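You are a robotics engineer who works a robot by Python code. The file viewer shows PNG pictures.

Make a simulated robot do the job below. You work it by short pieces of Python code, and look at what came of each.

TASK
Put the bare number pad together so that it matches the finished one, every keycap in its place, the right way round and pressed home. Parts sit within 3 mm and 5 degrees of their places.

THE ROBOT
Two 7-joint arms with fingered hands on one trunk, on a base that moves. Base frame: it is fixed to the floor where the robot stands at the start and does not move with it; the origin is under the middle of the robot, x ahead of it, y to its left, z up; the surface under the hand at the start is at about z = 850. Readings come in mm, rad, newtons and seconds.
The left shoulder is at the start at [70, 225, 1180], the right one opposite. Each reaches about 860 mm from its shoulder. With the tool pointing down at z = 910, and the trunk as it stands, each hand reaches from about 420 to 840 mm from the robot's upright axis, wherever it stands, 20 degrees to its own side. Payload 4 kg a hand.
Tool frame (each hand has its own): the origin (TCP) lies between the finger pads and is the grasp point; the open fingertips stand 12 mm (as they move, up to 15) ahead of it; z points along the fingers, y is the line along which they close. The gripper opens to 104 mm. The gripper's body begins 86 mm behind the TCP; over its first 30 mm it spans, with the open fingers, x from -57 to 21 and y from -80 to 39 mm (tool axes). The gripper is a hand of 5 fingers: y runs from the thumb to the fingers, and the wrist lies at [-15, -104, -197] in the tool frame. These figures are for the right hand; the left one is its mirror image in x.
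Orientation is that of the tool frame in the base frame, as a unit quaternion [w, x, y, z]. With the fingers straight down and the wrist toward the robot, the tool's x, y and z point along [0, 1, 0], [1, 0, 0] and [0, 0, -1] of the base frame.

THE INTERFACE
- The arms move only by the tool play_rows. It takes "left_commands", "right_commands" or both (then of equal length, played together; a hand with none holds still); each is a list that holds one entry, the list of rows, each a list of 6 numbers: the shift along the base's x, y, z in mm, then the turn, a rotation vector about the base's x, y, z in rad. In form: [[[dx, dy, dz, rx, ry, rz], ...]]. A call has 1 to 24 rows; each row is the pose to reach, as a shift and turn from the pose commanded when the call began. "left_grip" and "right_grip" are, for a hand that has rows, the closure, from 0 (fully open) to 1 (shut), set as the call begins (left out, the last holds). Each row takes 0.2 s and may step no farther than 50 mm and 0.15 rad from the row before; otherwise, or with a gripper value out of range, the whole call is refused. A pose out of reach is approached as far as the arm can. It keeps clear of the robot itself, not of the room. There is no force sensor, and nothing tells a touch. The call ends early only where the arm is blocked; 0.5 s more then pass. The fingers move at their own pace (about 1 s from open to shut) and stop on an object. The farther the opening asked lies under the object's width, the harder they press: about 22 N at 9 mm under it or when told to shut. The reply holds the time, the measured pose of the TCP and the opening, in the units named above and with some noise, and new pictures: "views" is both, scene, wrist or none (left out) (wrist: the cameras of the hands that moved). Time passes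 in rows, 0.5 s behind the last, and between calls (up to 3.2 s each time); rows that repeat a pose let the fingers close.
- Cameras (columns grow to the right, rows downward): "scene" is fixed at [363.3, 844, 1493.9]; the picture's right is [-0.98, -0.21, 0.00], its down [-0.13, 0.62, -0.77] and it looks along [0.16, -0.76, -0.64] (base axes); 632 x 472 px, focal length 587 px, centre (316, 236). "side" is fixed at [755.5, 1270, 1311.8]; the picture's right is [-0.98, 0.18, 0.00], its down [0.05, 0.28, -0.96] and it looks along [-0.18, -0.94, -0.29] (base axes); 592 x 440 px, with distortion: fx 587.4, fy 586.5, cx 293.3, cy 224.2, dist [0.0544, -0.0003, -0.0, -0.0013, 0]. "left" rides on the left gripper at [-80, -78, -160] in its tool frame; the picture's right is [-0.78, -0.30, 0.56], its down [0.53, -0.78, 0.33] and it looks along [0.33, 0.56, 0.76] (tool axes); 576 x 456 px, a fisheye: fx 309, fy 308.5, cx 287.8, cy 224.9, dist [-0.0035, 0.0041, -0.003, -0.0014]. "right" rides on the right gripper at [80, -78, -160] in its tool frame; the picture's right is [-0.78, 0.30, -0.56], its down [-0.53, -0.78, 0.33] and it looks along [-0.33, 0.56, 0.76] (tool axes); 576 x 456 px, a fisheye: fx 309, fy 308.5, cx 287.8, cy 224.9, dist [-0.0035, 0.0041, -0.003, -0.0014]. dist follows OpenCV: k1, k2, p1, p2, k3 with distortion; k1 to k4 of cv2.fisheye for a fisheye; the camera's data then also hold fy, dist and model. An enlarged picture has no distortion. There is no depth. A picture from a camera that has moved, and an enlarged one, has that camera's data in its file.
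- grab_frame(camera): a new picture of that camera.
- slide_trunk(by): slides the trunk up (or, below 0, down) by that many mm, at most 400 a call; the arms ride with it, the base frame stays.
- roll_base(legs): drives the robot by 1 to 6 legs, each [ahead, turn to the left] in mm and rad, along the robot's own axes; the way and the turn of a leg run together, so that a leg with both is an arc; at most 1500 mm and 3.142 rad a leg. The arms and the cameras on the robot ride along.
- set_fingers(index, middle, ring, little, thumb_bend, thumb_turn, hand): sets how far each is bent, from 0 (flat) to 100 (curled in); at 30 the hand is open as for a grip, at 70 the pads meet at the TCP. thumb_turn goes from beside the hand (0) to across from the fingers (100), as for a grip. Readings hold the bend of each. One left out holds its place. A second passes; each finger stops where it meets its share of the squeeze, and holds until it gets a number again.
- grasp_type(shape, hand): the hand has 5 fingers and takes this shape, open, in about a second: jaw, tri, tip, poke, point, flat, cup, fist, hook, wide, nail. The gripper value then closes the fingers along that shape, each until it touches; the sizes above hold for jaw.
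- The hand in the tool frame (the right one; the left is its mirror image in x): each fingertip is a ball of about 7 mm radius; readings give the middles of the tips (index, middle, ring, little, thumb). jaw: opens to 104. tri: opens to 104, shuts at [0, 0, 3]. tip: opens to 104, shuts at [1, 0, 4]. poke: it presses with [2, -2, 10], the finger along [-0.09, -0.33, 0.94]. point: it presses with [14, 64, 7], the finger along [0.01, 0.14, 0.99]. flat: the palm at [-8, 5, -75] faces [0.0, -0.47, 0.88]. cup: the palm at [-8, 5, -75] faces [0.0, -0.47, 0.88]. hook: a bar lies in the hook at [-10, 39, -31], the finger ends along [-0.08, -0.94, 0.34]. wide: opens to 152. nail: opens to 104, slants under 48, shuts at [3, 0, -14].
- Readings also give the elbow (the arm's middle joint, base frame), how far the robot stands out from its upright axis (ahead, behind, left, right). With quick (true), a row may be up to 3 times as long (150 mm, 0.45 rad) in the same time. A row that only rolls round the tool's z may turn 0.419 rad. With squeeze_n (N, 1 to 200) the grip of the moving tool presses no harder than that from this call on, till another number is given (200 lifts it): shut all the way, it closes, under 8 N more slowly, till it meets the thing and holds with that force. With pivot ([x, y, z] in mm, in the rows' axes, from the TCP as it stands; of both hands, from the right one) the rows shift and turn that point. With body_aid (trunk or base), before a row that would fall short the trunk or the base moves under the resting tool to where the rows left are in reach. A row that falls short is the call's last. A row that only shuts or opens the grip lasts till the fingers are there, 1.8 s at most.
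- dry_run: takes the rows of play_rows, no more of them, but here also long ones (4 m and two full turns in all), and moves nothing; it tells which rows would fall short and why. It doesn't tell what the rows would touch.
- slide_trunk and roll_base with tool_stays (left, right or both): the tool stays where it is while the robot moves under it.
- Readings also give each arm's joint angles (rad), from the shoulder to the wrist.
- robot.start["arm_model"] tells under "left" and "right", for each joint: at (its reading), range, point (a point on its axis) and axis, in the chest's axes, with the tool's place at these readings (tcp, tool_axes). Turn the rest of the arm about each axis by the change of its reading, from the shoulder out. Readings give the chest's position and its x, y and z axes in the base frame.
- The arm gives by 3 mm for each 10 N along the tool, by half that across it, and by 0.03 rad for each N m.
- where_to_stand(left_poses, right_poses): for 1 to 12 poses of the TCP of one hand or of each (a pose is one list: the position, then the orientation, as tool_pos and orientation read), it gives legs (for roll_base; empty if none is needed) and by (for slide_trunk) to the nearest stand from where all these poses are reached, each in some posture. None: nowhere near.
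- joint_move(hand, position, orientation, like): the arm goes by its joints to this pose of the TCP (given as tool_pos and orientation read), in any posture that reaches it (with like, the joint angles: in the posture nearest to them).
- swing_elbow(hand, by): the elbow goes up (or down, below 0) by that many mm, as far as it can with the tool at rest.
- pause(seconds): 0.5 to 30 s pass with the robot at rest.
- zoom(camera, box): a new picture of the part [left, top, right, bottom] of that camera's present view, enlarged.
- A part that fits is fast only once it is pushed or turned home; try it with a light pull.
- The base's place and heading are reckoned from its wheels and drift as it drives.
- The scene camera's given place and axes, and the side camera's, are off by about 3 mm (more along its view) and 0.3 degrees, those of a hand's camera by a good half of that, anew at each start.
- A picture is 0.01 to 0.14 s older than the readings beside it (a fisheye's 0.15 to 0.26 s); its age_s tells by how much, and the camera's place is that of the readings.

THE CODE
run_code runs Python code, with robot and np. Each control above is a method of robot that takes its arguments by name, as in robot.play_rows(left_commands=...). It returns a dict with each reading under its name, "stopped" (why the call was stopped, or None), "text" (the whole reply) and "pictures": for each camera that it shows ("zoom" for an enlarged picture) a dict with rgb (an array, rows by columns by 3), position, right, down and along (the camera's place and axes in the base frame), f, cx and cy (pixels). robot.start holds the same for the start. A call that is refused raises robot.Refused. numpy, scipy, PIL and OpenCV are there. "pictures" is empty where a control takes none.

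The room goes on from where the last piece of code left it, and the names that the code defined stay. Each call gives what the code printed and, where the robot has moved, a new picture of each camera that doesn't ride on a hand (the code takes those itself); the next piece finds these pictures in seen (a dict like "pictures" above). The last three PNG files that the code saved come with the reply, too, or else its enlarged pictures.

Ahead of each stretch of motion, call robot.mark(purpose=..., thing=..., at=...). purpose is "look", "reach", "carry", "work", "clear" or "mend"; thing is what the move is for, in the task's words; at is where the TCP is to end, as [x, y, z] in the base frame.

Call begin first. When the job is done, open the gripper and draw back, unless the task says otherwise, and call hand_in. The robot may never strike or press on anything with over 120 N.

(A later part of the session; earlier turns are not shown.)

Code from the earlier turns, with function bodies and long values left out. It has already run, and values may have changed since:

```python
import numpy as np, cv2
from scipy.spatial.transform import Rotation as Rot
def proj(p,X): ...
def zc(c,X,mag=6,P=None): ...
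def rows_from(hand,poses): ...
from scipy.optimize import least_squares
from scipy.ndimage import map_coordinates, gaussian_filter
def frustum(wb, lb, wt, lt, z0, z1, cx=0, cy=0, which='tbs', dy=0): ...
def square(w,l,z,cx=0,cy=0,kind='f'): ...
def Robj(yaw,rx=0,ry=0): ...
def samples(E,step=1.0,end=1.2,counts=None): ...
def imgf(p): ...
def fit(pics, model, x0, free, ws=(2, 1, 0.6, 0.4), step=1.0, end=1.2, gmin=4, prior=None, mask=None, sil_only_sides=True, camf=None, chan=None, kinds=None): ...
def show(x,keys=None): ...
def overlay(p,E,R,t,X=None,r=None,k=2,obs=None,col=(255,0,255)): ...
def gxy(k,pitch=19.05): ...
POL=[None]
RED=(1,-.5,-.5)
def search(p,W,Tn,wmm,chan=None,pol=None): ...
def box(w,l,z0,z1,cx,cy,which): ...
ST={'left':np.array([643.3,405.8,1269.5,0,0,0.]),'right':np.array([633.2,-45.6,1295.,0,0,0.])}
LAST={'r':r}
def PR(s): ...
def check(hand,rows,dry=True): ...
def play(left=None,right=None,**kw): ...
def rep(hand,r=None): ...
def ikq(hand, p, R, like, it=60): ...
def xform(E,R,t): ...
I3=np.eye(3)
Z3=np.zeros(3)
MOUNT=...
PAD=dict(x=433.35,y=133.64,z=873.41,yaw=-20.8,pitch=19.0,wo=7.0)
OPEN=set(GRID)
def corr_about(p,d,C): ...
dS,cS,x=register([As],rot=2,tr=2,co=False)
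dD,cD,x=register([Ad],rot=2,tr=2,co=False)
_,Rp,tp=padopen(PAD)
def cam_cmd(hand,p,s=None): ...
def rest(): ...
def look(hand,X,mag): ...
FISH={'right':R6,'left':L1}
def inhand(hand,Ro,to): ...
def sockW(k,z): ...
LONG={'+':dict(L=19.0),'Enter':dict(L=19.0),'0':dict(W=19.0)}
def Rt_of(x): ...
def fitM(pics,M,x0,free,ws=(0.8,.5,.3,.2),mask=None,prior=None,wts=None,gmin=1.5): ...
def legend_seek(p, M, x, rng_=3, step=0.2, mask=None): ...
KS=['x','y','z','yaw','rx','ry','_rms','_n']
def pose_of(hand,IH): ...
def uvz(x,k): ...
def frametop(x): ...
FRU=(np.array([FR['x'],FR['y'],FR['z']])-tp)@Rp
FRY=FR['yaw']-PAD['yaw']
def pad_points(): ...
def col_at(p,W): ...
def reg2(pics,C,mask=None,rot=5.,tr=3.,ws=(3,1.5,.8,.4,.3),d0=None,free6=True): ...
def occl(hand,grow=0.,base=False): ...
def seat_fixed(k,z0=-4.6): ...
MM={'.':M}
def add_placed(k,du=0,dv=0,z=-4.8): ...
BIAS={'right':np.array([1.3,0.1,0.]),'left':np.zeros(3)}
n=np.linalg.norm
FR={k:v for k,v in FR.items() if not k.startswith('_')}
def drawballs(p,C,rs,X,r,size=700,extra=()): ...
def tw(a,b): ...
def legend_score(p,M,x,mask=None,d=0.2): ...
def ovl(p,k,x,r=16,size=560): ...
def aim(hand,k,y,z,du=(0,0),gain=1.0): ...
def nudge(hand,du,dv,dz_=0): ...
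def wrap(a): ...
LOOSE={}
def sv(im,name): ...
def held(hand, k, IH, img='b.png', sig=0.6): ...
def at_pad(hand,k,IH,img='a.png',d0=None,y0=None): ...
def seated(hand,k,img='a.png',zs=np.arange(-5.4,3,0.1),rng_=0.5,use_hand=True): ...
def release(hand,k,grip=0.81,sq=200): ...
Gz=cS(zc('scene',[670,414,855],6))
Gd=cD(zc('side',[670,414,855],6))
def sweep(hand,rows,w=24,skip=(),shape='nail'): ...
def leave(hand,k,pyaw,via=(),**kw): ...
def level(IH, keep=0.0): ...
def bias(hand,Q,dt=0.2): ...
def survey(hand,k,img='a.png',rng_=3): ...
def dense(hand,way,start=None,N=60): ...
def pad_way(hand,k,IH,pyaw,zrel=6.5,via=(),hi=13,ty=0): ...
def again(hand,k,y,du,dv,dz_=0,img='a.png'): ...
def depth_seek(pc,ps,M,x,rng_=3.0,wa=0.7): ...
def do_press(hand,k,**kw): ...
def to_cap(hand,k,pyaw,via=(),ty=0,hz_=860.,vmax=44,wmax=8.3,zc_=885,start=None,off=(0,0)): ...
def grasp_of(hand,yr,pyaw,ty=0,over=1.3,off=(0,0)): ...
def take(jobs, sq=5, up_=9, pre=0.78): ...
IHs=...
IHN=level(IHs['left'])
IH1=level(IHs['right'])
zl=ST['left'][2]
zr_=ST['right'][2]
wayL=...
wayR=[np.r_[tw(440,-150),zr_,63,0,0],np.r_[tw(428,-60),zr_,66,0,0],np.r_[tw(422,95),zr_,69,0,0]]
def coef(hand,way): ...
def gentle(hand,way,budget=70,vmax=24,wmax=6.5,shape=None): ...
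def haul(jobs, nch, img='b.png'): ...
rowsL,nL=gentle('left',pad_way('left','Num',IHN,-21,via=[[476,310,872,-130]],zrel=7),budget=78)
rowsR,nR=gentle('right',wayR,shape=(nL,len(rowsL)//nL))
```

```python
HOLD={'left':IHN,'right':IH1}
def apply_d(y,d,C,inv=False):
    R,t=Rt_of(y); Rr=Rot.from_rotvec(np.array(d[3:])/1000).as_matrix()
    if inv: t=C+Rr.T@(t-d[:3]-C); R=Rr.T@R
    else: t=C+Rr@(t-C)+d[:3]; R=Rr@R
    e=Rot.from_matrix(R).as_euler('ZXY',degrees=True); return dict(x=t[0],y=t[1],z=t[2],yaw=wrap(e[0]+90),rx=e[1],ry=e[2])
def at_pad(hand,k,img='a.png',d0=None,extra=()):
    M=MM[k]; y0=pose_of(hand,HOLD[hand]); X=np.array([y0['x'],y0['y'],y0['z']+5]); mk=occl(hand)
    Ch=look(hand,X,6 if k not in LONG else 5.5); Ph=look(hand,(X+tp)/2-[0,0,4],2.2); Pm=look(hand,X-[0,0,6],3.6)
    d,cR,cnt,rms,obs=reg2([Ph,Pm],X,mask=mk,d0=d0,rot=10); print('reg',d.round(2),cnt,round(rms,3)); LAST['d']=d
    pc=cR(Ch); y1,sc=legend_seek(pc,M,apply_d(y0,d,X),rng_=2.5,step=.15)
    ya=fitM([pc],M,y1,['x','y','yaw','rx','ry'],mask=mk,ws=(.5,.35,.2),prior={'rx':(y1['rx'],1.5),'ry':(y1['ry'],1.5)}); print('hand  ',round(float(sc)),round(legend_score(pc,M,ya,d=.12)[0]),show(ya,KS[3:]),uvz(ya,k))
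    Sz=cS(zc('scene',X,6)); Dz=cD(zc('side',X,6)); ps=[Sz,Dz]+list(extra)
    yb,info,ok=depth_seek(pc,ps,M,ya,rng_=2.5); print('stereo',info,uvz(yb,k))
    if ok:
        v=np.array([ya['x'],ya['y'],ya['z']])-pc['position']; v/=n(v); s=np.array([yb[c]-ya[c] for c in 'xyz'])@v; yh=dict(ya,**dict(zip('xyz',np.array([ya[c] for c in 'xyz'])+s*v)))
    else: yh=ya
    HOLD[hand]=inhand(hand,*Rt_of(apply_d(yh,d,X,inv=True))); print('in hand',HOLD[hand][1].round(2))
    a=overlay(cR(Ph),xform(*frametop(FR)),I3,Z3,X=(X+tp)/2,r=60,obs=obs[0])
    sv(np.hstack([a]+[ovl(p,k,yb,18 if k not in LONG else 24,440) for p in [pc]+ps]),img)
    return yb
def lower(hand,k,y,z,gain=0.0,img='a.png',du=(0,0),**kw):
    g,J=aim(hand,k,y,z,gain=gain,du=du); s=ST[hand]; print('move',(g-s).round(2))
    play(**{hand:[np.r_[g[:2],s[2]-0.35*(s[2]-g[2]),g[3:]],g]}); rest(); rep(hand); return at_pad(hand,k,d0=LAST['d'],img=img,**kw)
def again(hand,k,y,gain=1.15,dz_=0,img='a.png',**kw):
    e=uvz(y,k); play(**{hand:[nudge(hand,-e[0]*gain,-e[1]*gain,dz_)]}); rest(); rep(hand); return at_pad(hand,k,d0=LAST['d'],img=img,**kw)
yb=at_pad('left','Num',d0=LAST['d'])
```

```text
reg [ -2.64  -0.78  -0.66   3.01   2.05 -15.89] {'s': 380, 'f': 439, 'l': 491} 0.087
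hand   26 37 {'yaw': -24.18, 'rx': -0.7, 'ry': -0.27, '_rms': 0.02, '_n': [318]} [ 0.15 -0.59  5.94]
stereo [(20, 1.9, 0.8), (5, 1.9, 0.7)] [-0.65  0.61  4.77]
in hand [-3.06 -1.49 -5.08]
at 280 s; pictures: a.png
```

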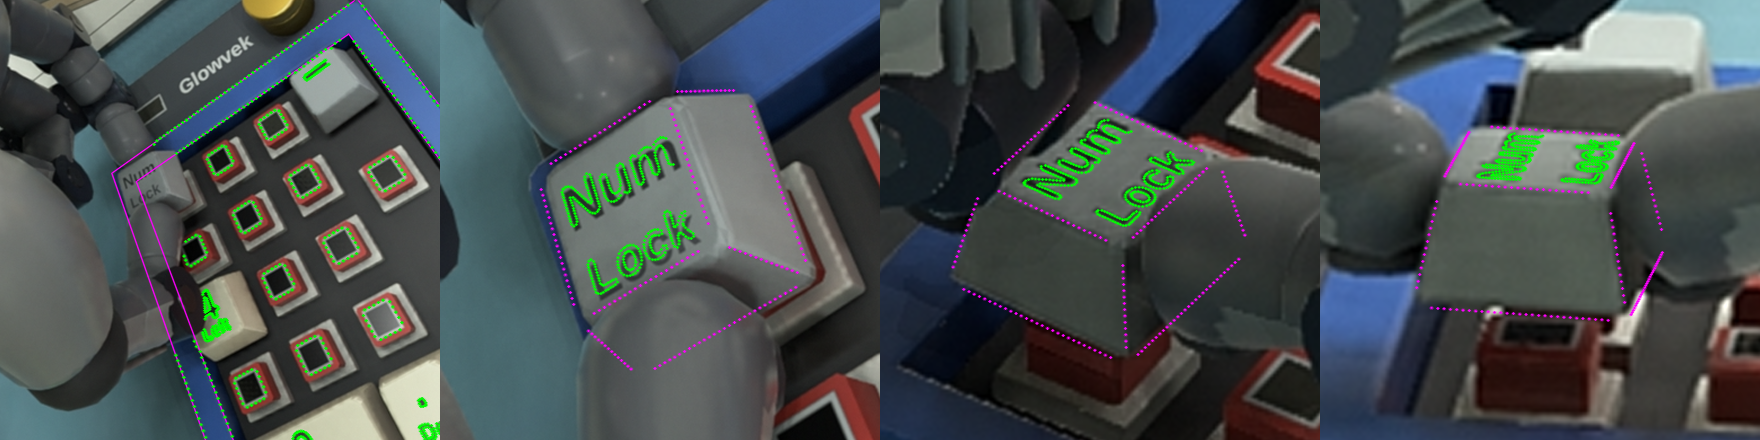

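```python
y0=pose_of('left',HOLD['left']); X=np.array([y0['x'],y0['y'],y0['z']+5]); mk=occl('left'); d=LAST['d']
def sockres(p,keys,mk=None):
    out={}
    for k in keys:
        a=samples(square(PAD['wo'],PAD['wo'],0,*gxy(k,PAD['pitch'])),0.5,1.0); W=a[0]@Rp.T+tp; Tw=a[1]@Rp.T; uv0=proj(p,W); H_,W_=p['rgb'].shape[:2]
        vis=(mk(p,W,None,None) if mk else np.ones(len(W),bool))&(uv0.min(1)>8)&(uv0[:,0]<W_-8)&(uv0[:,1]<H_-8)
        if vis.sum()<25: continue
        POL[0]=1; uv,nn,g,ppm=search(p,W[vis],Tw[vis],1.0,RED); POL[0]=None; ok=g>5; Wv=W[vis][ok]
        if ok.sum()<25: continue
        f=lambda v:((proj(p,Wv+Rp@[v[0],v[1],0]+(Wv-W.mean(0))*v[2]/3.5)-uv[ok])*nn[ok]).sum(1)/ppm[ok]
        out[k]=least_squares(f,[0,0,0],loss='cauchy',f_scale=.1).x.round(2).tolist()
    return out
for mag,C in ((2.2,(X+tp)/2-[0,0,4]),(3.6,X-[0,0,6]),(6,X),(6,sockW('8',873)),(6,sockW('/',873))):
    p=corr_about(look('left',C,mag),d,X); print(mag,sockres(p,OPEN,mk))
print('scene',sockres(cS(zc('scene',X,6)),OPEN,mk)); print('side',sockres(cD(zc('side',X,6)),OPEN,mk))
p=corr_about(look('left',X-[0,0,6],3.6),d,X); sv(overlay(p,xform(*frametop(FR))+sum([xform(square(7,7,0,*gxy(k,19)),Rp,tp) for k in OPEN],[]),I3,Z3),'a.png')
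```

```text
2.2 {'2': [0.13, -0.1, 0.02], '/': [-0.04, -0.06, 0.0], '3': [0.12, -0.08, 0.04], '*': [-0.03, -0.06, -0.0], '9': [0.02, -0.08, 0.01], '+': [0.02, -0.08, 0.02], '1': [0.16, -0.12, 0.02], 'Enter': [0.11, -0.05, 0.05], '7': [0.04, -0.1, 0.01], '8': [0.02, -0.1, 0.01], '5': [0.07, -0.11, 0.02], '6': [0.07, -0.09, 0.02]}
3.6 {'2': [0.11, -0.08, 0.03], '/': [-0.08, -0.03, 0.04], '*': [-0.07, -0.02, 0.04], '9': [-0.02, -0.05, 0.03], '7': [-0.01, -0.08, 0.04], '8': [-0.02, -0.07, 0.04], '5': [0.05, -0.08, 0.03]}
6 {'/': [-0.04, -0.12, 0.03], '7': [0.02, -0.18, 0.02]}
6 {'/': [-0.04, -0.11, 0.03], '9': [0.04, -0.15, 0.03], '7': [0.0, -0.18, 0.03], '8': [0.02, -0.16, 0.03], '5': [0.08, -0.19, 0.02], '6': [0.09, -0.18, 0.02]}
6 {'/': [-0.05, -0.1, 0.03], '*': [-0.04, -0.1, 0.03], '9': [0.01, -0.13, 0.02], '7': [-0.0, -0.16, 0.03], '8': [0.01, -0.14, 0.02]}
scene {'2': [0.29, 0.86, 0.01], '3': [0.31, 1.09, 0.01], '1': [0.28, 0.65, 0.01], '5': [0.06, 0.79, -0.04], '6': [0.08, 1.08, 0.01]}
side {'2': [0.6, 0.84, -0.02], '3': [0.68, 1.06, 0.01], '1': [0.64, 0.62, -0.01], '7': [-0.1, 0.63, -0.04], 'Num': [-0.29, 0.57, -0.15]}
at 280 s; pictures: a.png
```

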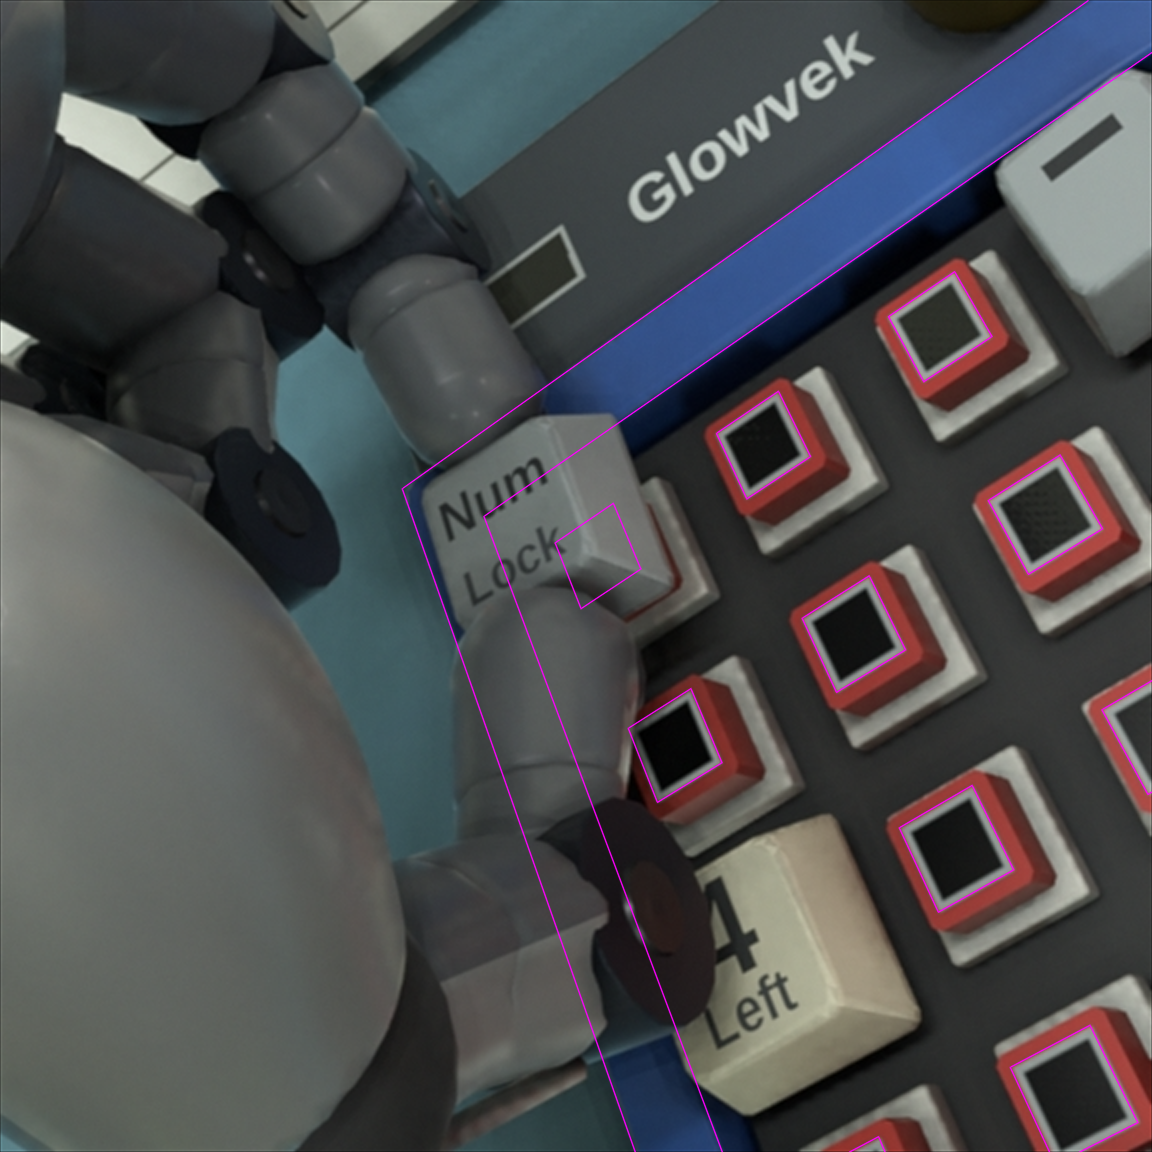

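```python
def repad(hands=('left','right'),quiet=False,ws=(1.5,.8,.5,.3)):
    global tp,Rp
    ps=[cS(zc('scene',tp+[8,0,-5],5.2)),cD(zc('side',tp+[8,0,-5],6))]; P,T,K,IN=pad_points(); x=np.array([PAD['x'],PAD['y'],PAD['yaw']]); x00=x.copy(); mks=[occl(h_,grow=3,base=True) for h_ in hands]
    wpos=lambda x,P:P@Robj(x[2]).T+[x[0],x[1],PAD['z']]
    for w in ws:
        W=wpos(x,P); Tw=T@Robj(x[2]).T; obs=[]
        for ip,p in enumerate(ps):
            imgf(p); vis=np.ones(len(W),bool)
            for m in mks: vis&=m(p,W,K,None)
            c=col_at(p,W+IN@Robj(x[2]).T*2.0); vis&=(K!='f')|(c[:,2]>c[:,1]*1.3+5)
            for kind,ch,pol,gm,ww,wk in (('s',RED,1,6,w,1),('f',None,None,3,w,.35),('l',(.5,.5,0),1,6,min(w,.4),.6)):
                idx=np.where(vis&(K==kind))[0]
                if not len(idx) or (kind=='l' and (w>0.9 or ip)): continue
                POL[0]=pol; uv,nn,g,ppm=search(p,W[idx],Tw[idx],ww,ch); POL[0]=None; k=g>gm; obs.append((p,idx[k],uv[k],nn[k],wk/np.maximum(ppm[k],1)))
        def res(v):
            r=np.concatenate([((proj(p,wpos(v,P[i]))-uv)*nn).sum(1)*wt for p,i,uv,nn,wt in obs if len(i)]+[np.zeros(0)]); c=max(.07,w/3)
            return np.r_[np.sign(r)*c*np.sqrt(np.log1p((r/c)**2)),(v-x00)*0.3]
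        sol=least_squares(res,x,method='lm'); x=sol.x
    cnt={k:int(sum((K[o[1]]==k).sum() for o in obs)) for k in 'sfl'}
    if not quiet: print('pad moved',(x-x00).round(2),cnt,round(np.median(abs(sol.fun))*1.48,3))
    if sum(cnt.values())>150:
        PAD.update(x=x[0],y=x[1],yaw=x[2]); tp=np.array([x[0],x[1],PAD['z']]); Rp=Robj(x[2]); f=tp+Rp@FRU; FR.update(x=f[0],y=f[1],yaw=x[2]+FRY)
repad(); repad(); print(PAD); yb=at_pad('left','Num',d0=np.r_[-2.5,-0.5,-0.6,0,0,-3])
```

```text
pad moved [ 0.9  -0.44  0.59] {'s': 174, 'f': 580, 'l': 194} 0.05
pad moved [0.02 0.03 0.  ] {'s': 175, 'f': 580, 'l': 194} 0.049
{'x': np.float64(434.2628852993269), 'y': np.float64(133.23001295135612), 'z': 873.41, 'yaw': np.float64(-20.2137311290245), 'pitch': 19.0, 'wo': 7.0}
reg [-1.85 -0.75 -0.66  2.8   1.97 -5.73] {'s': 380, 'f': 437, 'l': 492} 0.084
hand   35 36 {'yaw': -23.56, 'rx': -0.13, 'ry': 0.39, '_rms': 0.02, '_n': [327]} [-0.69  0.32  4.5 ]
stereo [(20, -0.4, 0.2), (7, -0.4, 0.1)] [-0.52  0.26  4.85]
in hand [-3.07 -1.5  -5.39]
at 280 s; pictures: a.png
```

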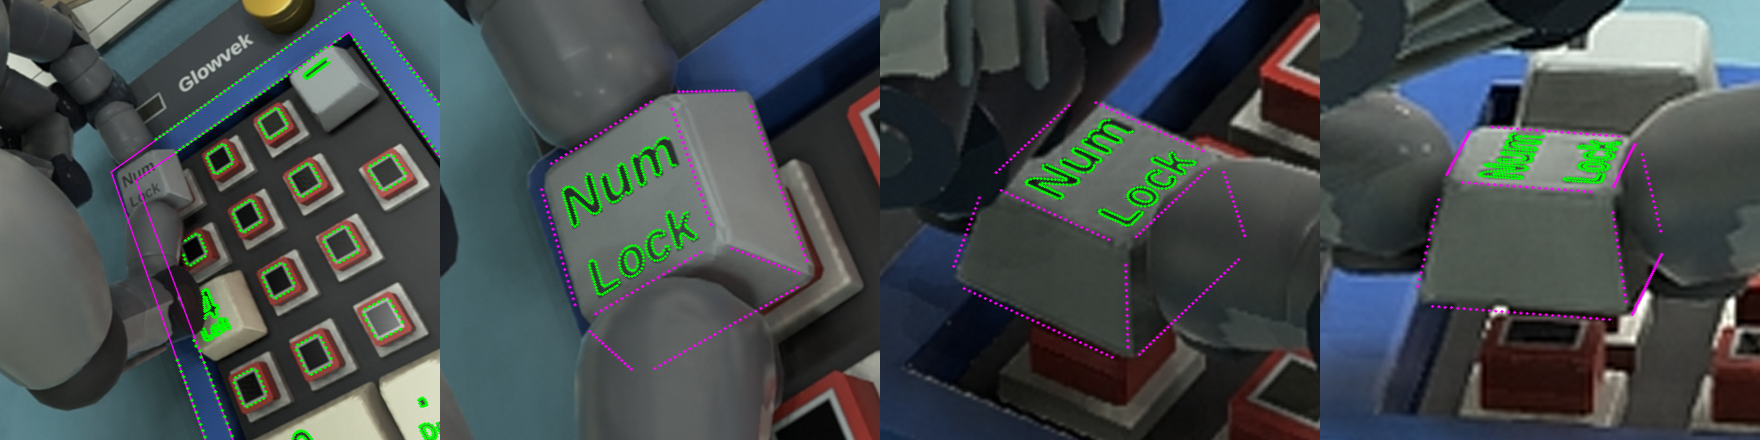

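```python
yb=lower('left','Num',yb,2.8)
```

```text
move [-0.61 -0.15 -2.05  3.35  0.    0.  ]
t 281.7 left cmd [482.9 147.5 869.4 -19.2  -0.   -0. ] err [ 0.3 -1.8  0.9] rot [0.21 0.29 0.14] w 12.8 tips [-3.6, 13.1, -13.6] [-2.2, -15.0, -14.8] chest z 1382.7 q [-0.337, 0.606, -0.595, 2.119, -0.059, -0.915, 0.555]
reg [-1.91 -0.39  0.45  3.83  1.82 -0.65] {'s': 366, 'f': 442, 'l': 412} 0.081
hand   36 37 {'yaw': -19.93, 'rx': -0.12, 'ry': 0.65, '_rms': 0.01, '_n': [315]} [-0.44 -0.36  3.87]
stereo [(16, -0.1, 0.2), (5, 0.0, 0.2)] [-0.4  -0.31  3.98]
in hand [-3.08 -1.54 -5.47]
at 282 s; pictures: scene, side, a.png
```

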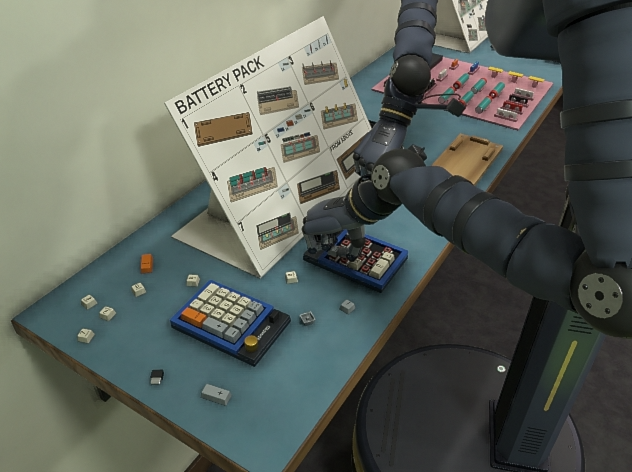

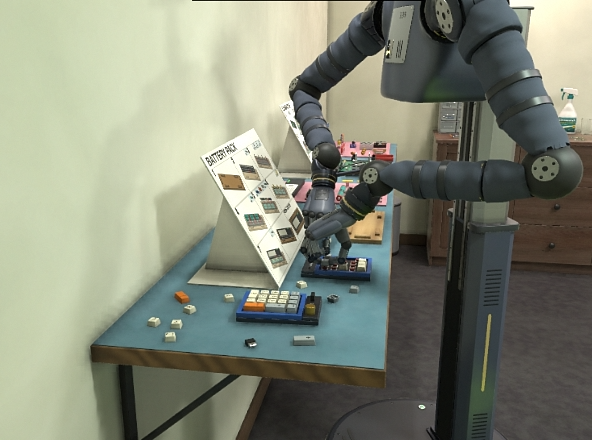

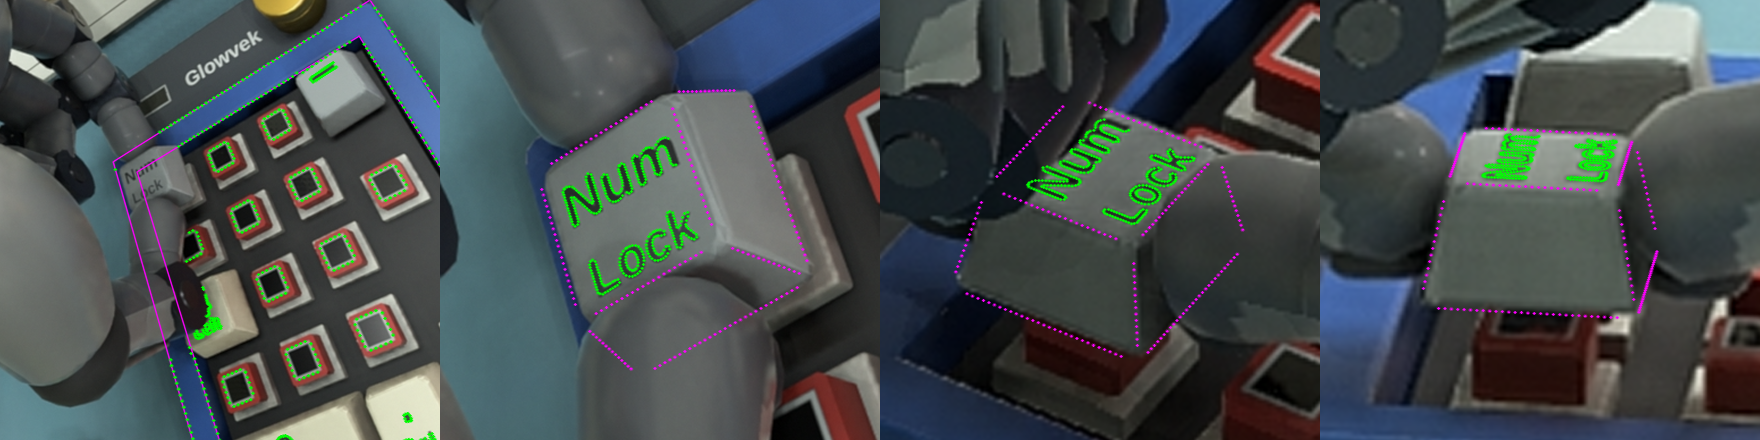

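```python
x,ps=release('left','Num',grip=0.82,sq=5)
```

```text
t 283.3 left cmd [482.9 147.5 869.4 -19.2  -0.   -0. ] err [ 0.4 -1.8  1. ] rot [0.21 0.29 0.14] w 17.7 tips [-2.8, 15.4, -13.4] [-2.0, -18.2, -15.6] chest z 1382.7 q [-0.337, 0.606, -0.595, 2.119, -0.059, -0.915, 0.555]
reg [-1.79 -0.38  0.52  4.46  2.22 -0.84] {'s': 372, 'f': 485, 'l': 318} 0.078
legend [32. 15.  7.] [-0.5  0.  -5.2]
at 283 s; pictures: scene, side, a.png
```

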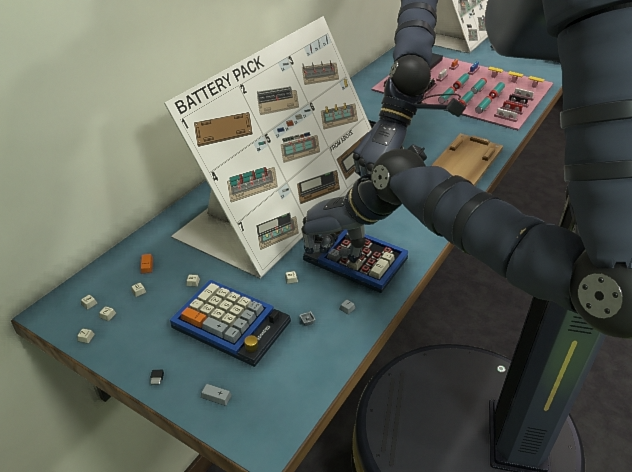

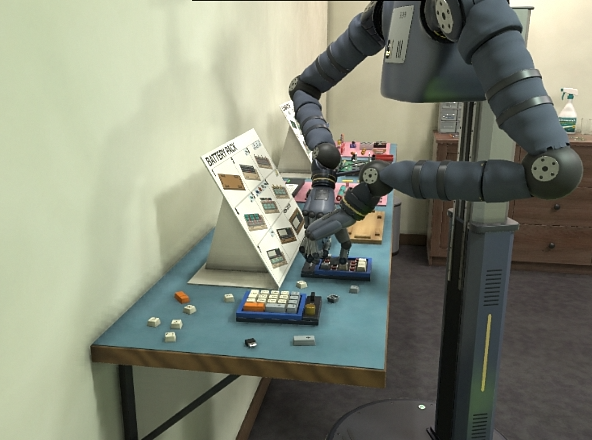

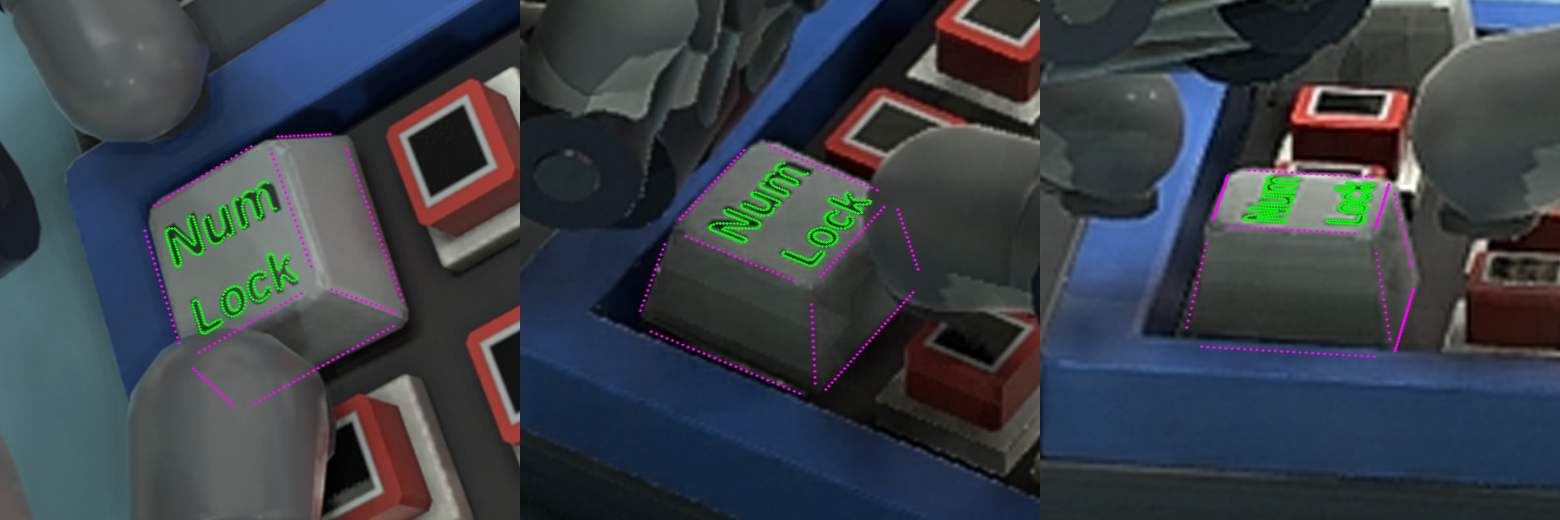

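```python
def keep(k,x):
    e=uvz(x,k); add_placed(k,e[0],e[1],e[2])
add_placed('-',-0.5,0.25,-5.1); add_placed('0',0.1,0.1,-5.1); add_placed('4',-0.25,0.25,-4.7)
def dgm(x):
    # dongle: +y = the plug's way, origin in the middle of the body
    E=box(x['bw'],x['bl'],-x['bh']/2,x['bh']/2,0,0,'tbs')+box(x['pw'],x['pl'],-x['ph']/2,x['ph']/2,0,x['bl']/2+x['pl']/2,'tbs')
    return E,Robj(x['yaw'],x.get('rx',0),x.get('ry',0)),np.array([x['x'],x['y'],x['z']])
DG=dict(x=669.2,y=413.8,z=854.4,yaw=103,bw=14.4,bl=11.6,bh=6.8,pw=11.8,pl=8,ph=4.4)
DG=fit([Gz,Gd],dgm,DG,['x','y','z','yaw'],ws=(1.5,1,.6),gmin=3,step=.5,end=.8,kinds=['t','s']); DG=fit([Gz,Gd],dgm,DG,['x','y','z','yaw','bw','bl','bh','pw','ph'],ws=(.6,.4),gmin=3,step=.5,end=.8); DG={k:v for k,v in DG.items() if k[0]!='_'}; print(show(DG))
sv(np.hstack([overlay(p,*dgm(DG),X=[668,418,855],r=18) for p in (Gz,Gd)]),'a.png')
LOOSE['dongle']=dict(x=DG['x'],y=DG['y'],z=850.85,yaw=DG['yaw'])
xN=x; do_press('left','Num'); keep('Num',xN)
rl=leave('left','dongle',DG['yaw']-90,via=[[530,290,895,-8]]); print(check('left',rl),sweep('left',rl,26))
BIAS['right']=np.array([1.2,0,-0.5])
rr,nR=gentle('right',pad_way('right','1',HOLD['right'],69,via=[[*tw(395,185),872,69]],zrel=5),budget=45); print(check('right',rr),sweep('right',rr,15,skip=('1',)))
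```

```text
{'x': 669.36, 'y': 413.74, 'z': 854.65, 'yaw': 103.33, 'bw': 14.79, 'bl': 11.8, 'bh': 7.0, 'pw': 11.99, 'pl': 8.0, 'ph': 4.63}
t 286.4 left cmd [482.2 147.2 864.5 -19.2  -0.   -0. ] err [ 1.2 -0.4  3. ] rot [-0.05 -0.32  0.23] w 3.8 tips [-4.3, 5.9, -15.7] [-2.3, -7.1, -17.3] chest z 1382.6 q [-0.339, 0.602, -0.593, 2.107, -0.065, -0.894, 0.555]
rows 12 sign 46 wall 208 wrist 337..492 | every row is in reach [(-1.3, 'seated 4', 0), (1.3, 'pad keys', 0), (4.6, 'seated Num', 0), (4.9, 'pad frame', 0)]
gentle: rows 16 in 1 calls; bias [-38.  10.  42.]
rows 16 sign 25 wall 244 wrist 368..455 | every row is in reach [(5.0, 'pad keys', 15), (6.5, 'seated 4', 13), (7.8, 'seated 0', 15), (8.6, 'pad frame', 15)]
at 286 s; pictures: scene, side, a.png
```

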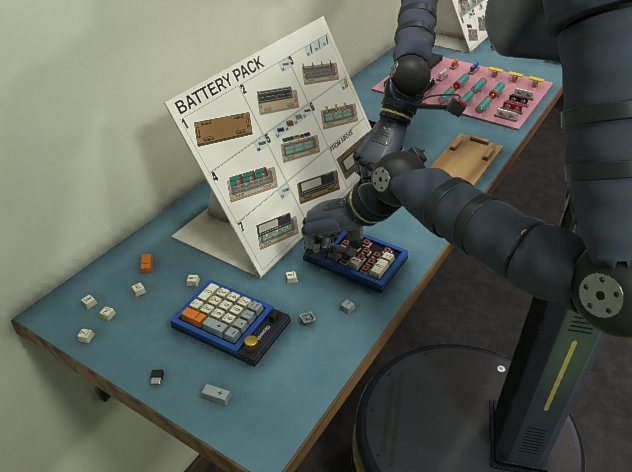

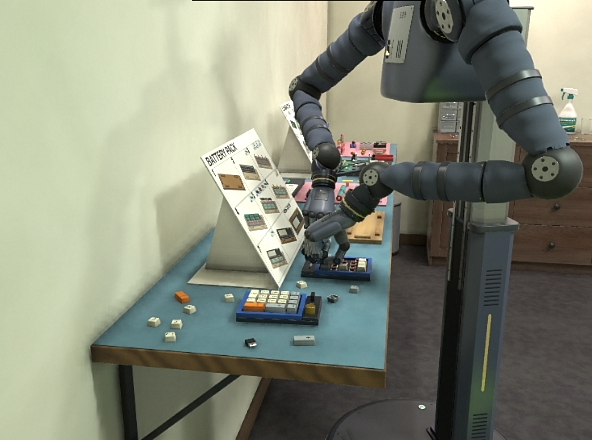

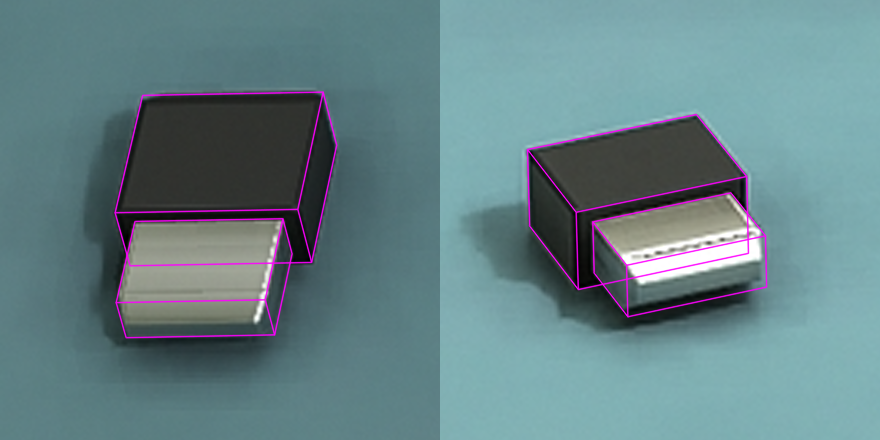

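```python
rr,nR=gentle('right',pad_way('right','1',HOLD['right'],69,via=[[*tw(395,185),872,69]],zrel=5),budget=34)
def both_dry(rl,rr):
    m=max(len(rl),len(rr)); f=lambda v:np.vstack([v]+[v[-1:]]*(m-len(v)))[np.round(np.linspace(0,m-1,min(m,24))).astype(int)]
    return robot.dry_run(left_commands=[rows_from('left',[PR(s) for s in f(rl)])],right_commands=[rows_from('right',[PR(s) for s in f(rr)])])['text'].split('\n')[0]
t=both_dry(rl,rr); print(t); assert 'every row' in t
robot.mark(purpose='carry',thing='keycap 1',at=[float(v) for v in rr[-1][:3]])
play(left=rl,right=rr,left_grip=0.76); rest(); rep('left'); rep('right'); repad(hands=('right',))
yb=at_pad('right','1',d0=np.r_[BIAS['right'],0,0,0]); seated('left','Num',use_hand=False,img='b.png'); seat_fixed('Num'); seat_fixed('-');
```

```text
gentle: rows 20 in 1 calls; bias [-30.   8.  33.]
every row is in reach
t 291.3 left cmd [668.5 414.1 860.   13.3   0.    0. ] err [-0.9  0.2  1.3] rot [-0.16 -0.02  0.16] w 24.8 tips [-3.0, 20.6, -14.0] [-3.0, -19.7, -15.3] chest z 1382.6 q [0.033, 0.775, -0.326, 1.522, 0.396, -0.775, 0.627]
t 291.3 right cmd [430.6 162.  871.   71.1  -0.   -0. ] err [0.1 0.2 0. ] rot [ 0.34 -0.06 -0.18] w 12.2 tips [3.9, 13.1, -13.8] [1.7, -15.0, -14.6] chest z 1382.6 q [0.754, 0.103, -1.852, 1.681, 0.276, -0.859, 0.74]
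pad moved [-0.07  0.01  0.04] {'s': 89, 'f': 387, 'l': 0} 0.048
reg [  1.37  -0.2   -0.46  15.91 -18.72  -2.67] {'s': 103, 'f': 406, 'l': 636} 0.099
hand   39 40 {'yaw': -18.5, 'rx': -0.19, 'ry': 0.53, '_rms': 0.02, '_n': [347]} [ 0.58 -0.12  5.05]
stereo [(0, -1.0, 0.1), (4, 1.6, -0.5)] [ 0.58 -0.12  5.05]
in hand [ 4.04 -0.77 -6.04]
legend [-0.  9.] [ 0.    0.25 -5.  ]
Num height over the frame foot 7.39
- height over the frame foot 7.03
at 291 s; pictures: scene, side, a.png, b.png
```

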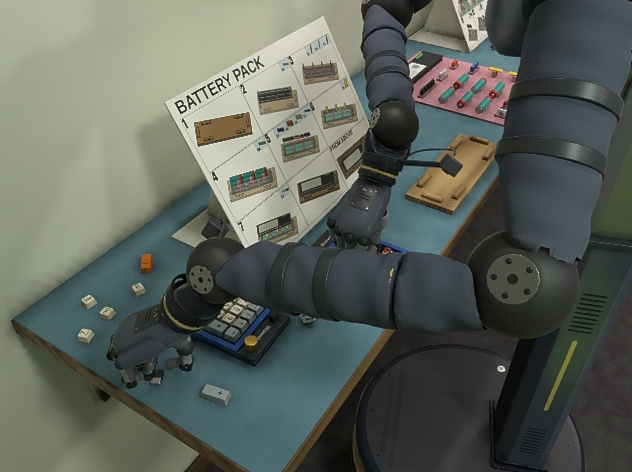

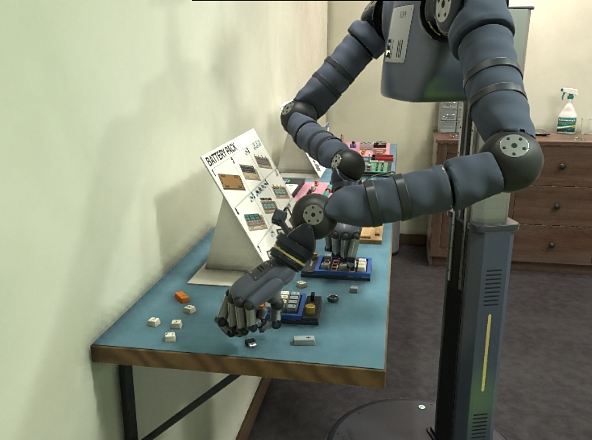

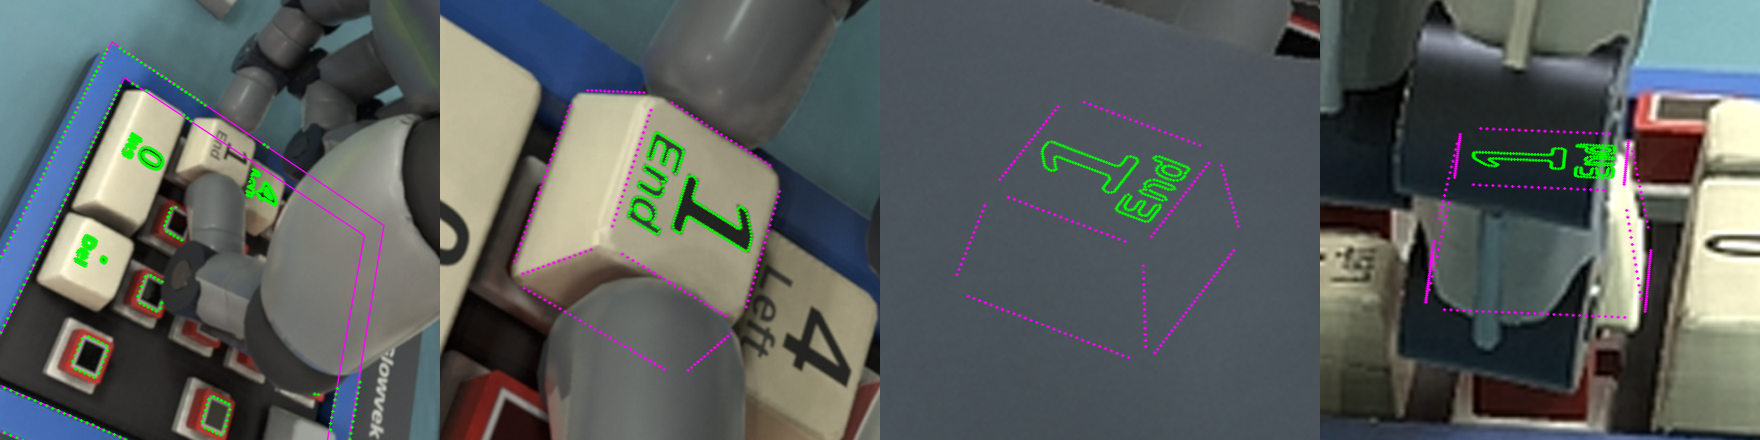

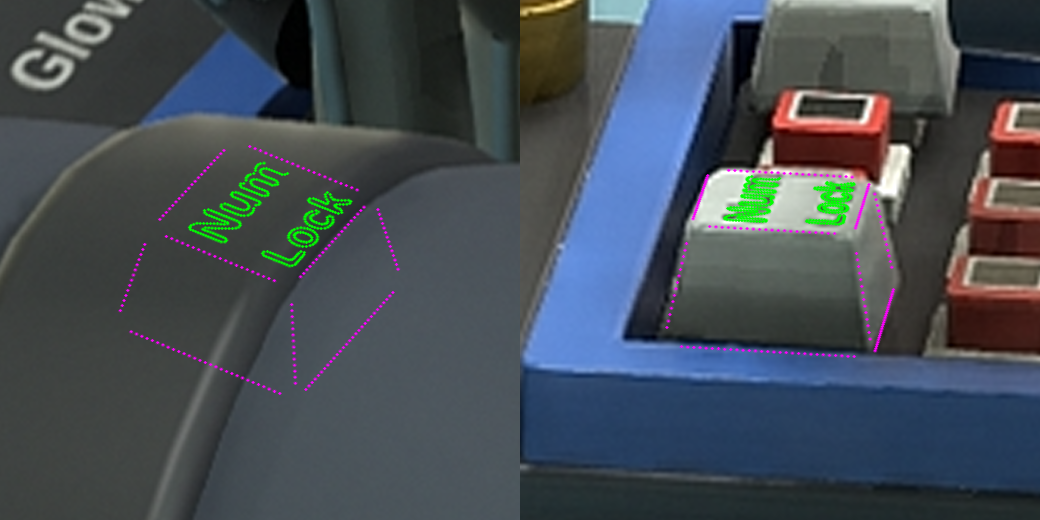

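```python
def outline_score(p,k,x,mask,dd=0.3):
    E=frustum(17.6+LONG.get(k,{}).get('W',0),17.6+LONG.get(k,{}).get('L',0),13.75+LONG.get(k,{}).get('W',0),13.75+LONG.get(k,{}).get('L',0),0.6,10.2); P,Tn,N1,N2,K,_=samples(E,0.5,1.2)
    R,t=Rt_of(x); W=P@R.T+t; v=p['position']-W; vis=(((v*(N1@R.T)).sum(1)>0)!=((v*(N2@R.T)).sum(1)>0))&mask
    if vis.sum()<10: return 0,0
    W=W[vis]; m=np.cross((Tn@R.T)[vis],v[vis]); m/=n(m,axis=1)[:,None]; a=proj(p,W+dd*m); b=proj(p,W-dd*m); g=imgf(p)
    e=np.sqrt(sum((map_coordinates(g[...,c],[a[:,1],a[:,0]],order=1,mode='nearest')-map_coordinates(g[...,c],[b[:,1],b[:,0]],order=1,mode='nearest'))**2 for c in range(3))/3)
    return float(np.minimum(e,60).mean()),int(vis.sum())
def outline_mask(p,k,x,hand,grow=-1.6):
    E=frustum(17.6+LONG.get(k,{}).get('W',0),17.6+LONG.get(k,{}).get('L',0),13.75+LONG.get(k,{}).get('W',0),13.75+LONG.get(k,{}).get('L',0),0.6,10.2); P=samples(E,0.5,1.2)[0]; R,t=Rt_of(x)
    return occl(hand,grow=grow,base=True)(p,P@R.T+t,None,None)
def outline_seek(p,k,x,hand,v):
    mk=outline_mask(p,k,x,hand); t=np.array([x[c] for c in 'xyz']); ss=np.arange(-2.5,3.01,0.25)
    sc=[outline_score(p,k,dict(x,**dict(zip('xyz',t+s*v))),mk) for s in ss]; print('outline',sc[0][1],[(float(s),round(c[0])) for s,c in zip(ss,sc)]); return ss,np.array([c[0] for c in sc])
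_reg2=reg2
def reg2(pics,C,mask=None,rot=4.,**kw): return _reg2(pics,C,mask=mask,rot=min(rot,4.),**kw)
def set_depth(hand,z):
    R_,t_=HOLD[hand]; v=t_+R_@[0,0,10]-MOUNT[hand][0]; HOLD[hand]=(R_,t_+v/v[2]*(z-t_[2]))
set_depth('right',-5.1); yb=at_pad('right','1',d0=np.r_[1.3,-.2,-.4,4,-4,-5])
X=np.array([yb[c] for c in 'xyz']); v=X+[0,0,10]-cam_cmd('right',FISH['right'])['position']; v/=n(v); Dz=cD(zc('side',X,6)); outline_seek(Dz,'1',yb,'right',v); sv(ovl(Dz,'1',yb,18,800),'b.png')
```

```text
reg [  1.33  -0.17  -0.37  13.27 -13.47  -1.87] {'s': 103, 'f': 407, 'l': 638} 0.099
hand   40 40 {'yaw': -18.17, 'rx': -0.71, 'ry': 0.4, '_rms': 0.02, '_n': [342]} [0.06 0.28 4.2 ]
stereo [(0, -0.7, 0.6), (4, 0.5, -0.5)] [0.06 0.28 4.2 ]
in hand [ 3.56 -0.25 -5.1 ]
outline 0 [(-2.5, 0), (-2.25, 0), (-2.0, 0), (-1.75, 0), (-1.5, 0), (-1.25, 0), (-1.0, 0), (-0.75, 0), (-0.5, 0), (-0.25, 0), (0.0, 0), (0.25, 0), (0.5, 0), (0.75, 0), (1.0, 0), (1.25, 0), (1.5, 0), (1.75, 0), (2.0, 0), (2.25, 0), (2.5, 0), (2.75, 0), (3.0, 0)]
at 291 s; pictures: a.png, b.png
```

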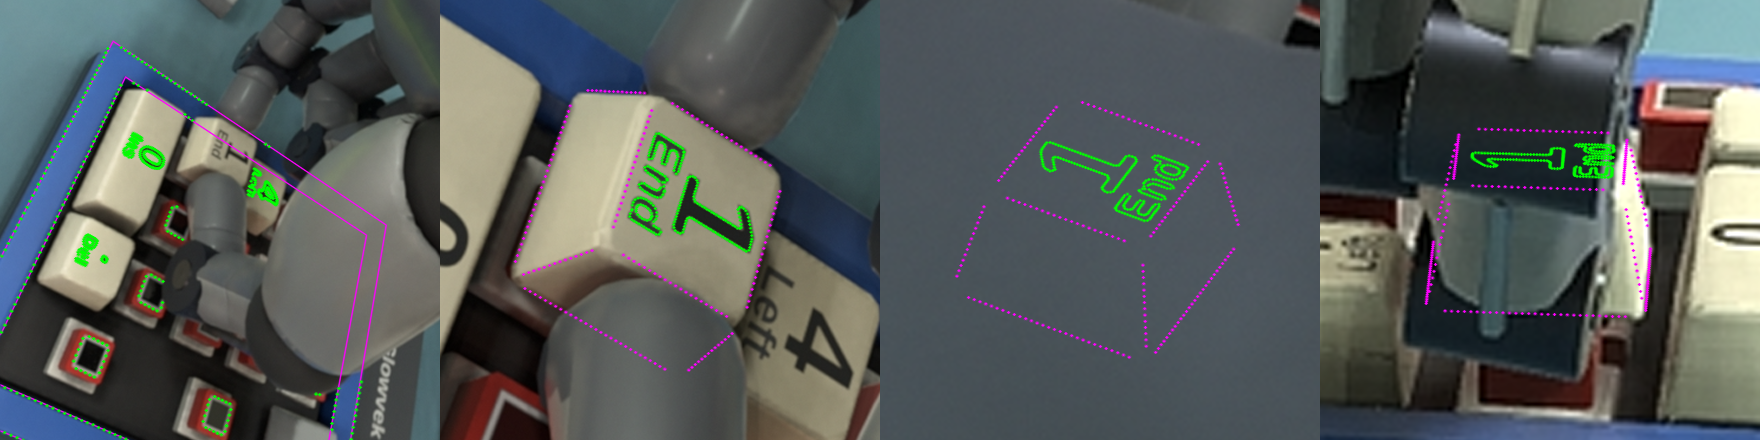

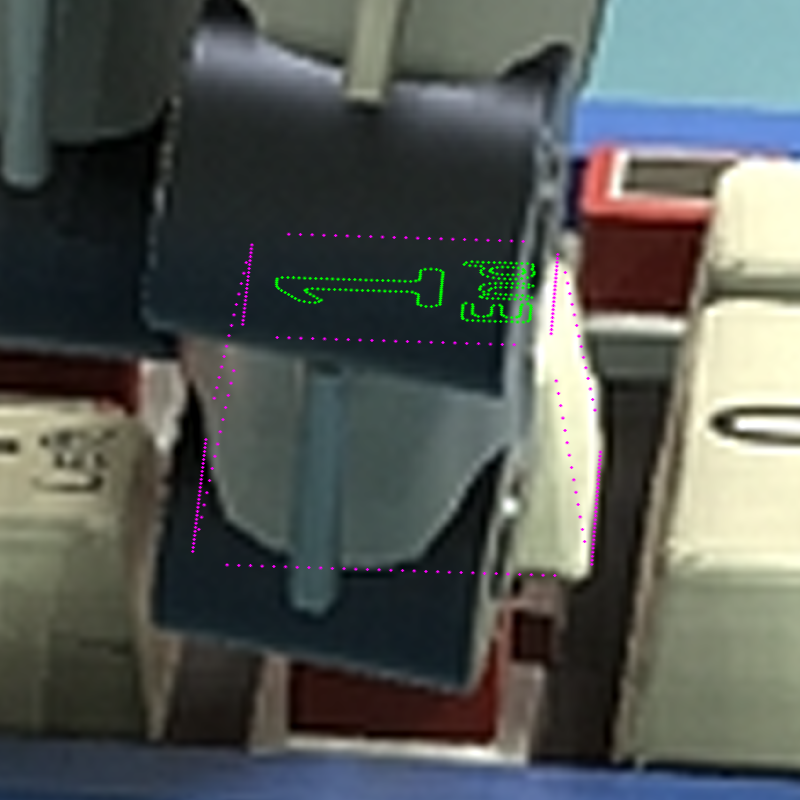

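```python
import inspect
print(uvz(yb,'1'), HOLD['right'][1])
robot.mark(purpose='carry',thing='keycap 1',at=[430.6,162.0,868.0])
yb=lower('right','1',yb,1.0)
```

```text
[0.06 0.28 4.2 ] [ 3.56357356 -0.25279245 -5.09994318]
move [-0.28  0.08 -3.2  -2.01  0.    0.  ]
t 292.4 right cmd [430.3 162.1 867.8  69.1  -0.   -0. ] err [-0.6  0.1 -0.6] rot [-0.15 -0.2  -0.03] w 12.2 tips [3.9, 13.1, -13.8] [1.7, -15.0, -14.6] chest z 1382.6 q [0.73, 0.099, -1.841, 1.676, 0.246, -0.888, 0.766]
reg [  0.68  -0.52  -0.44   4.94 -15.06  -2.21] {'s': 82, 'f': 419, 'l': 585} 0.104
hand   40 40 {'yaw': -20.31, 'rx': 0.01, 'ry': -0.62, '_rms': 0.02, '_n': [326]} [ 0.65 -0.37  0.93]
stereo [(0, 2.5, -0.7), (4, -1.7, -0.9)] [ 0.65 -0.37  0.93]
in hand [ 3.45 -0.36 -5.1 ]
at 292 s; pictures: scene, side, a.png
```

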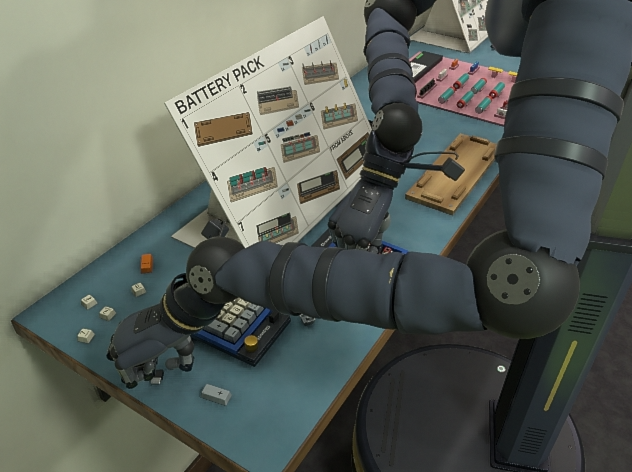

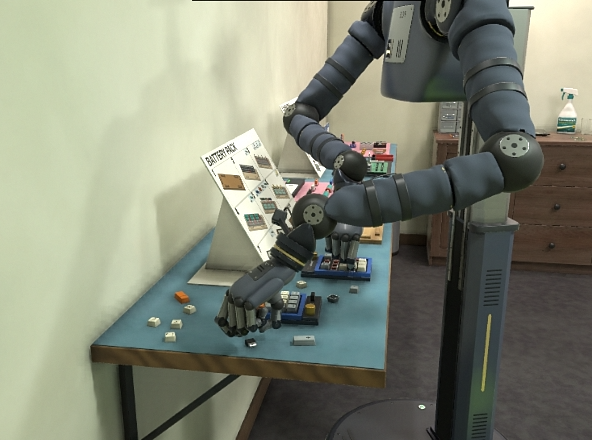

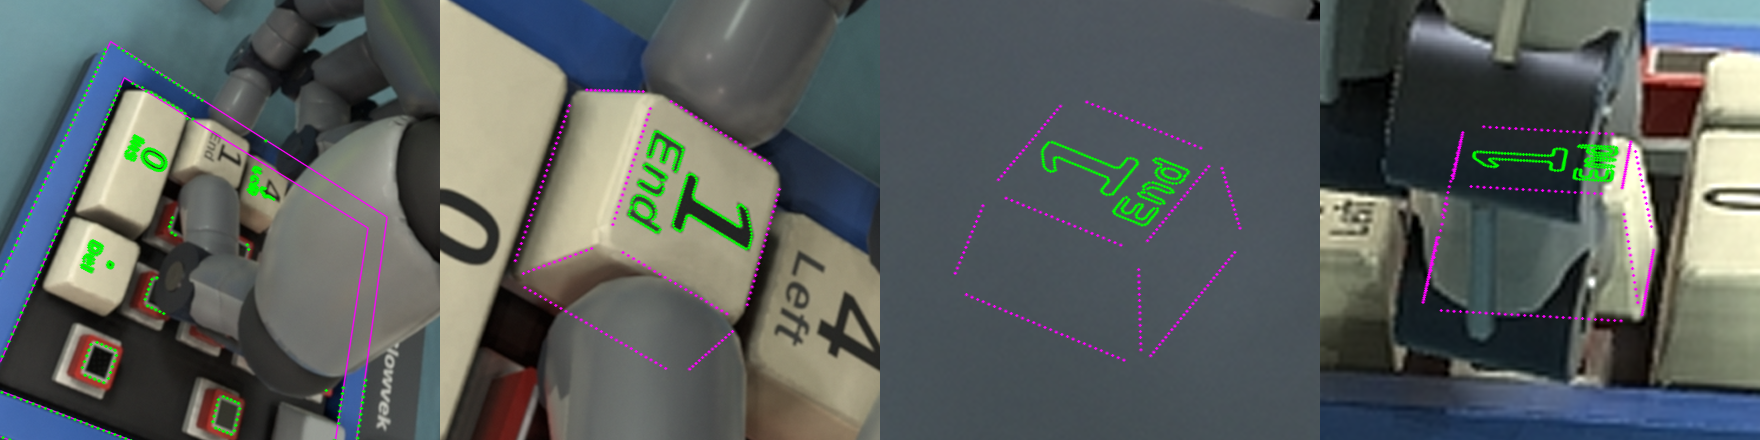

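```python
yb=again('right','1',yb,gain=1.0)
```

```text
t 293.3 right cmd [430.9 162.5 867.8  69.1  -0.   -0. ] err [-0.5 -0.2 -1.6] rot [-0.15 -0.2  -0.03] w 12.2 tips [3.9, 13.1, -13.8] [1.7, -15.0, -14.6] chest z 1382.6 q [0.731, 0.098, -1.841, 1.672, 0.248, -0.887, 0.764]
reg [  1.08  -0.53  -0.33   5.41 -14.7   -1.71] {'s': 83, 'f': 417, 'l': 601} 0.105
hand   40 40 {'yaw': -20.76, 'rx': 1.0, 'ry': -0.54, '_rms': 0.01, '_n': [344]} [-0.14  0.59  1.05]
stereo [(0, 1.8, -0.7), (4, -1.9, -0.6)] [-0.14  0.59  1.05]
in hand [ 3.23 -0.34 -5.1 ]
at 293 s; pictures: scene, side, a.png
```

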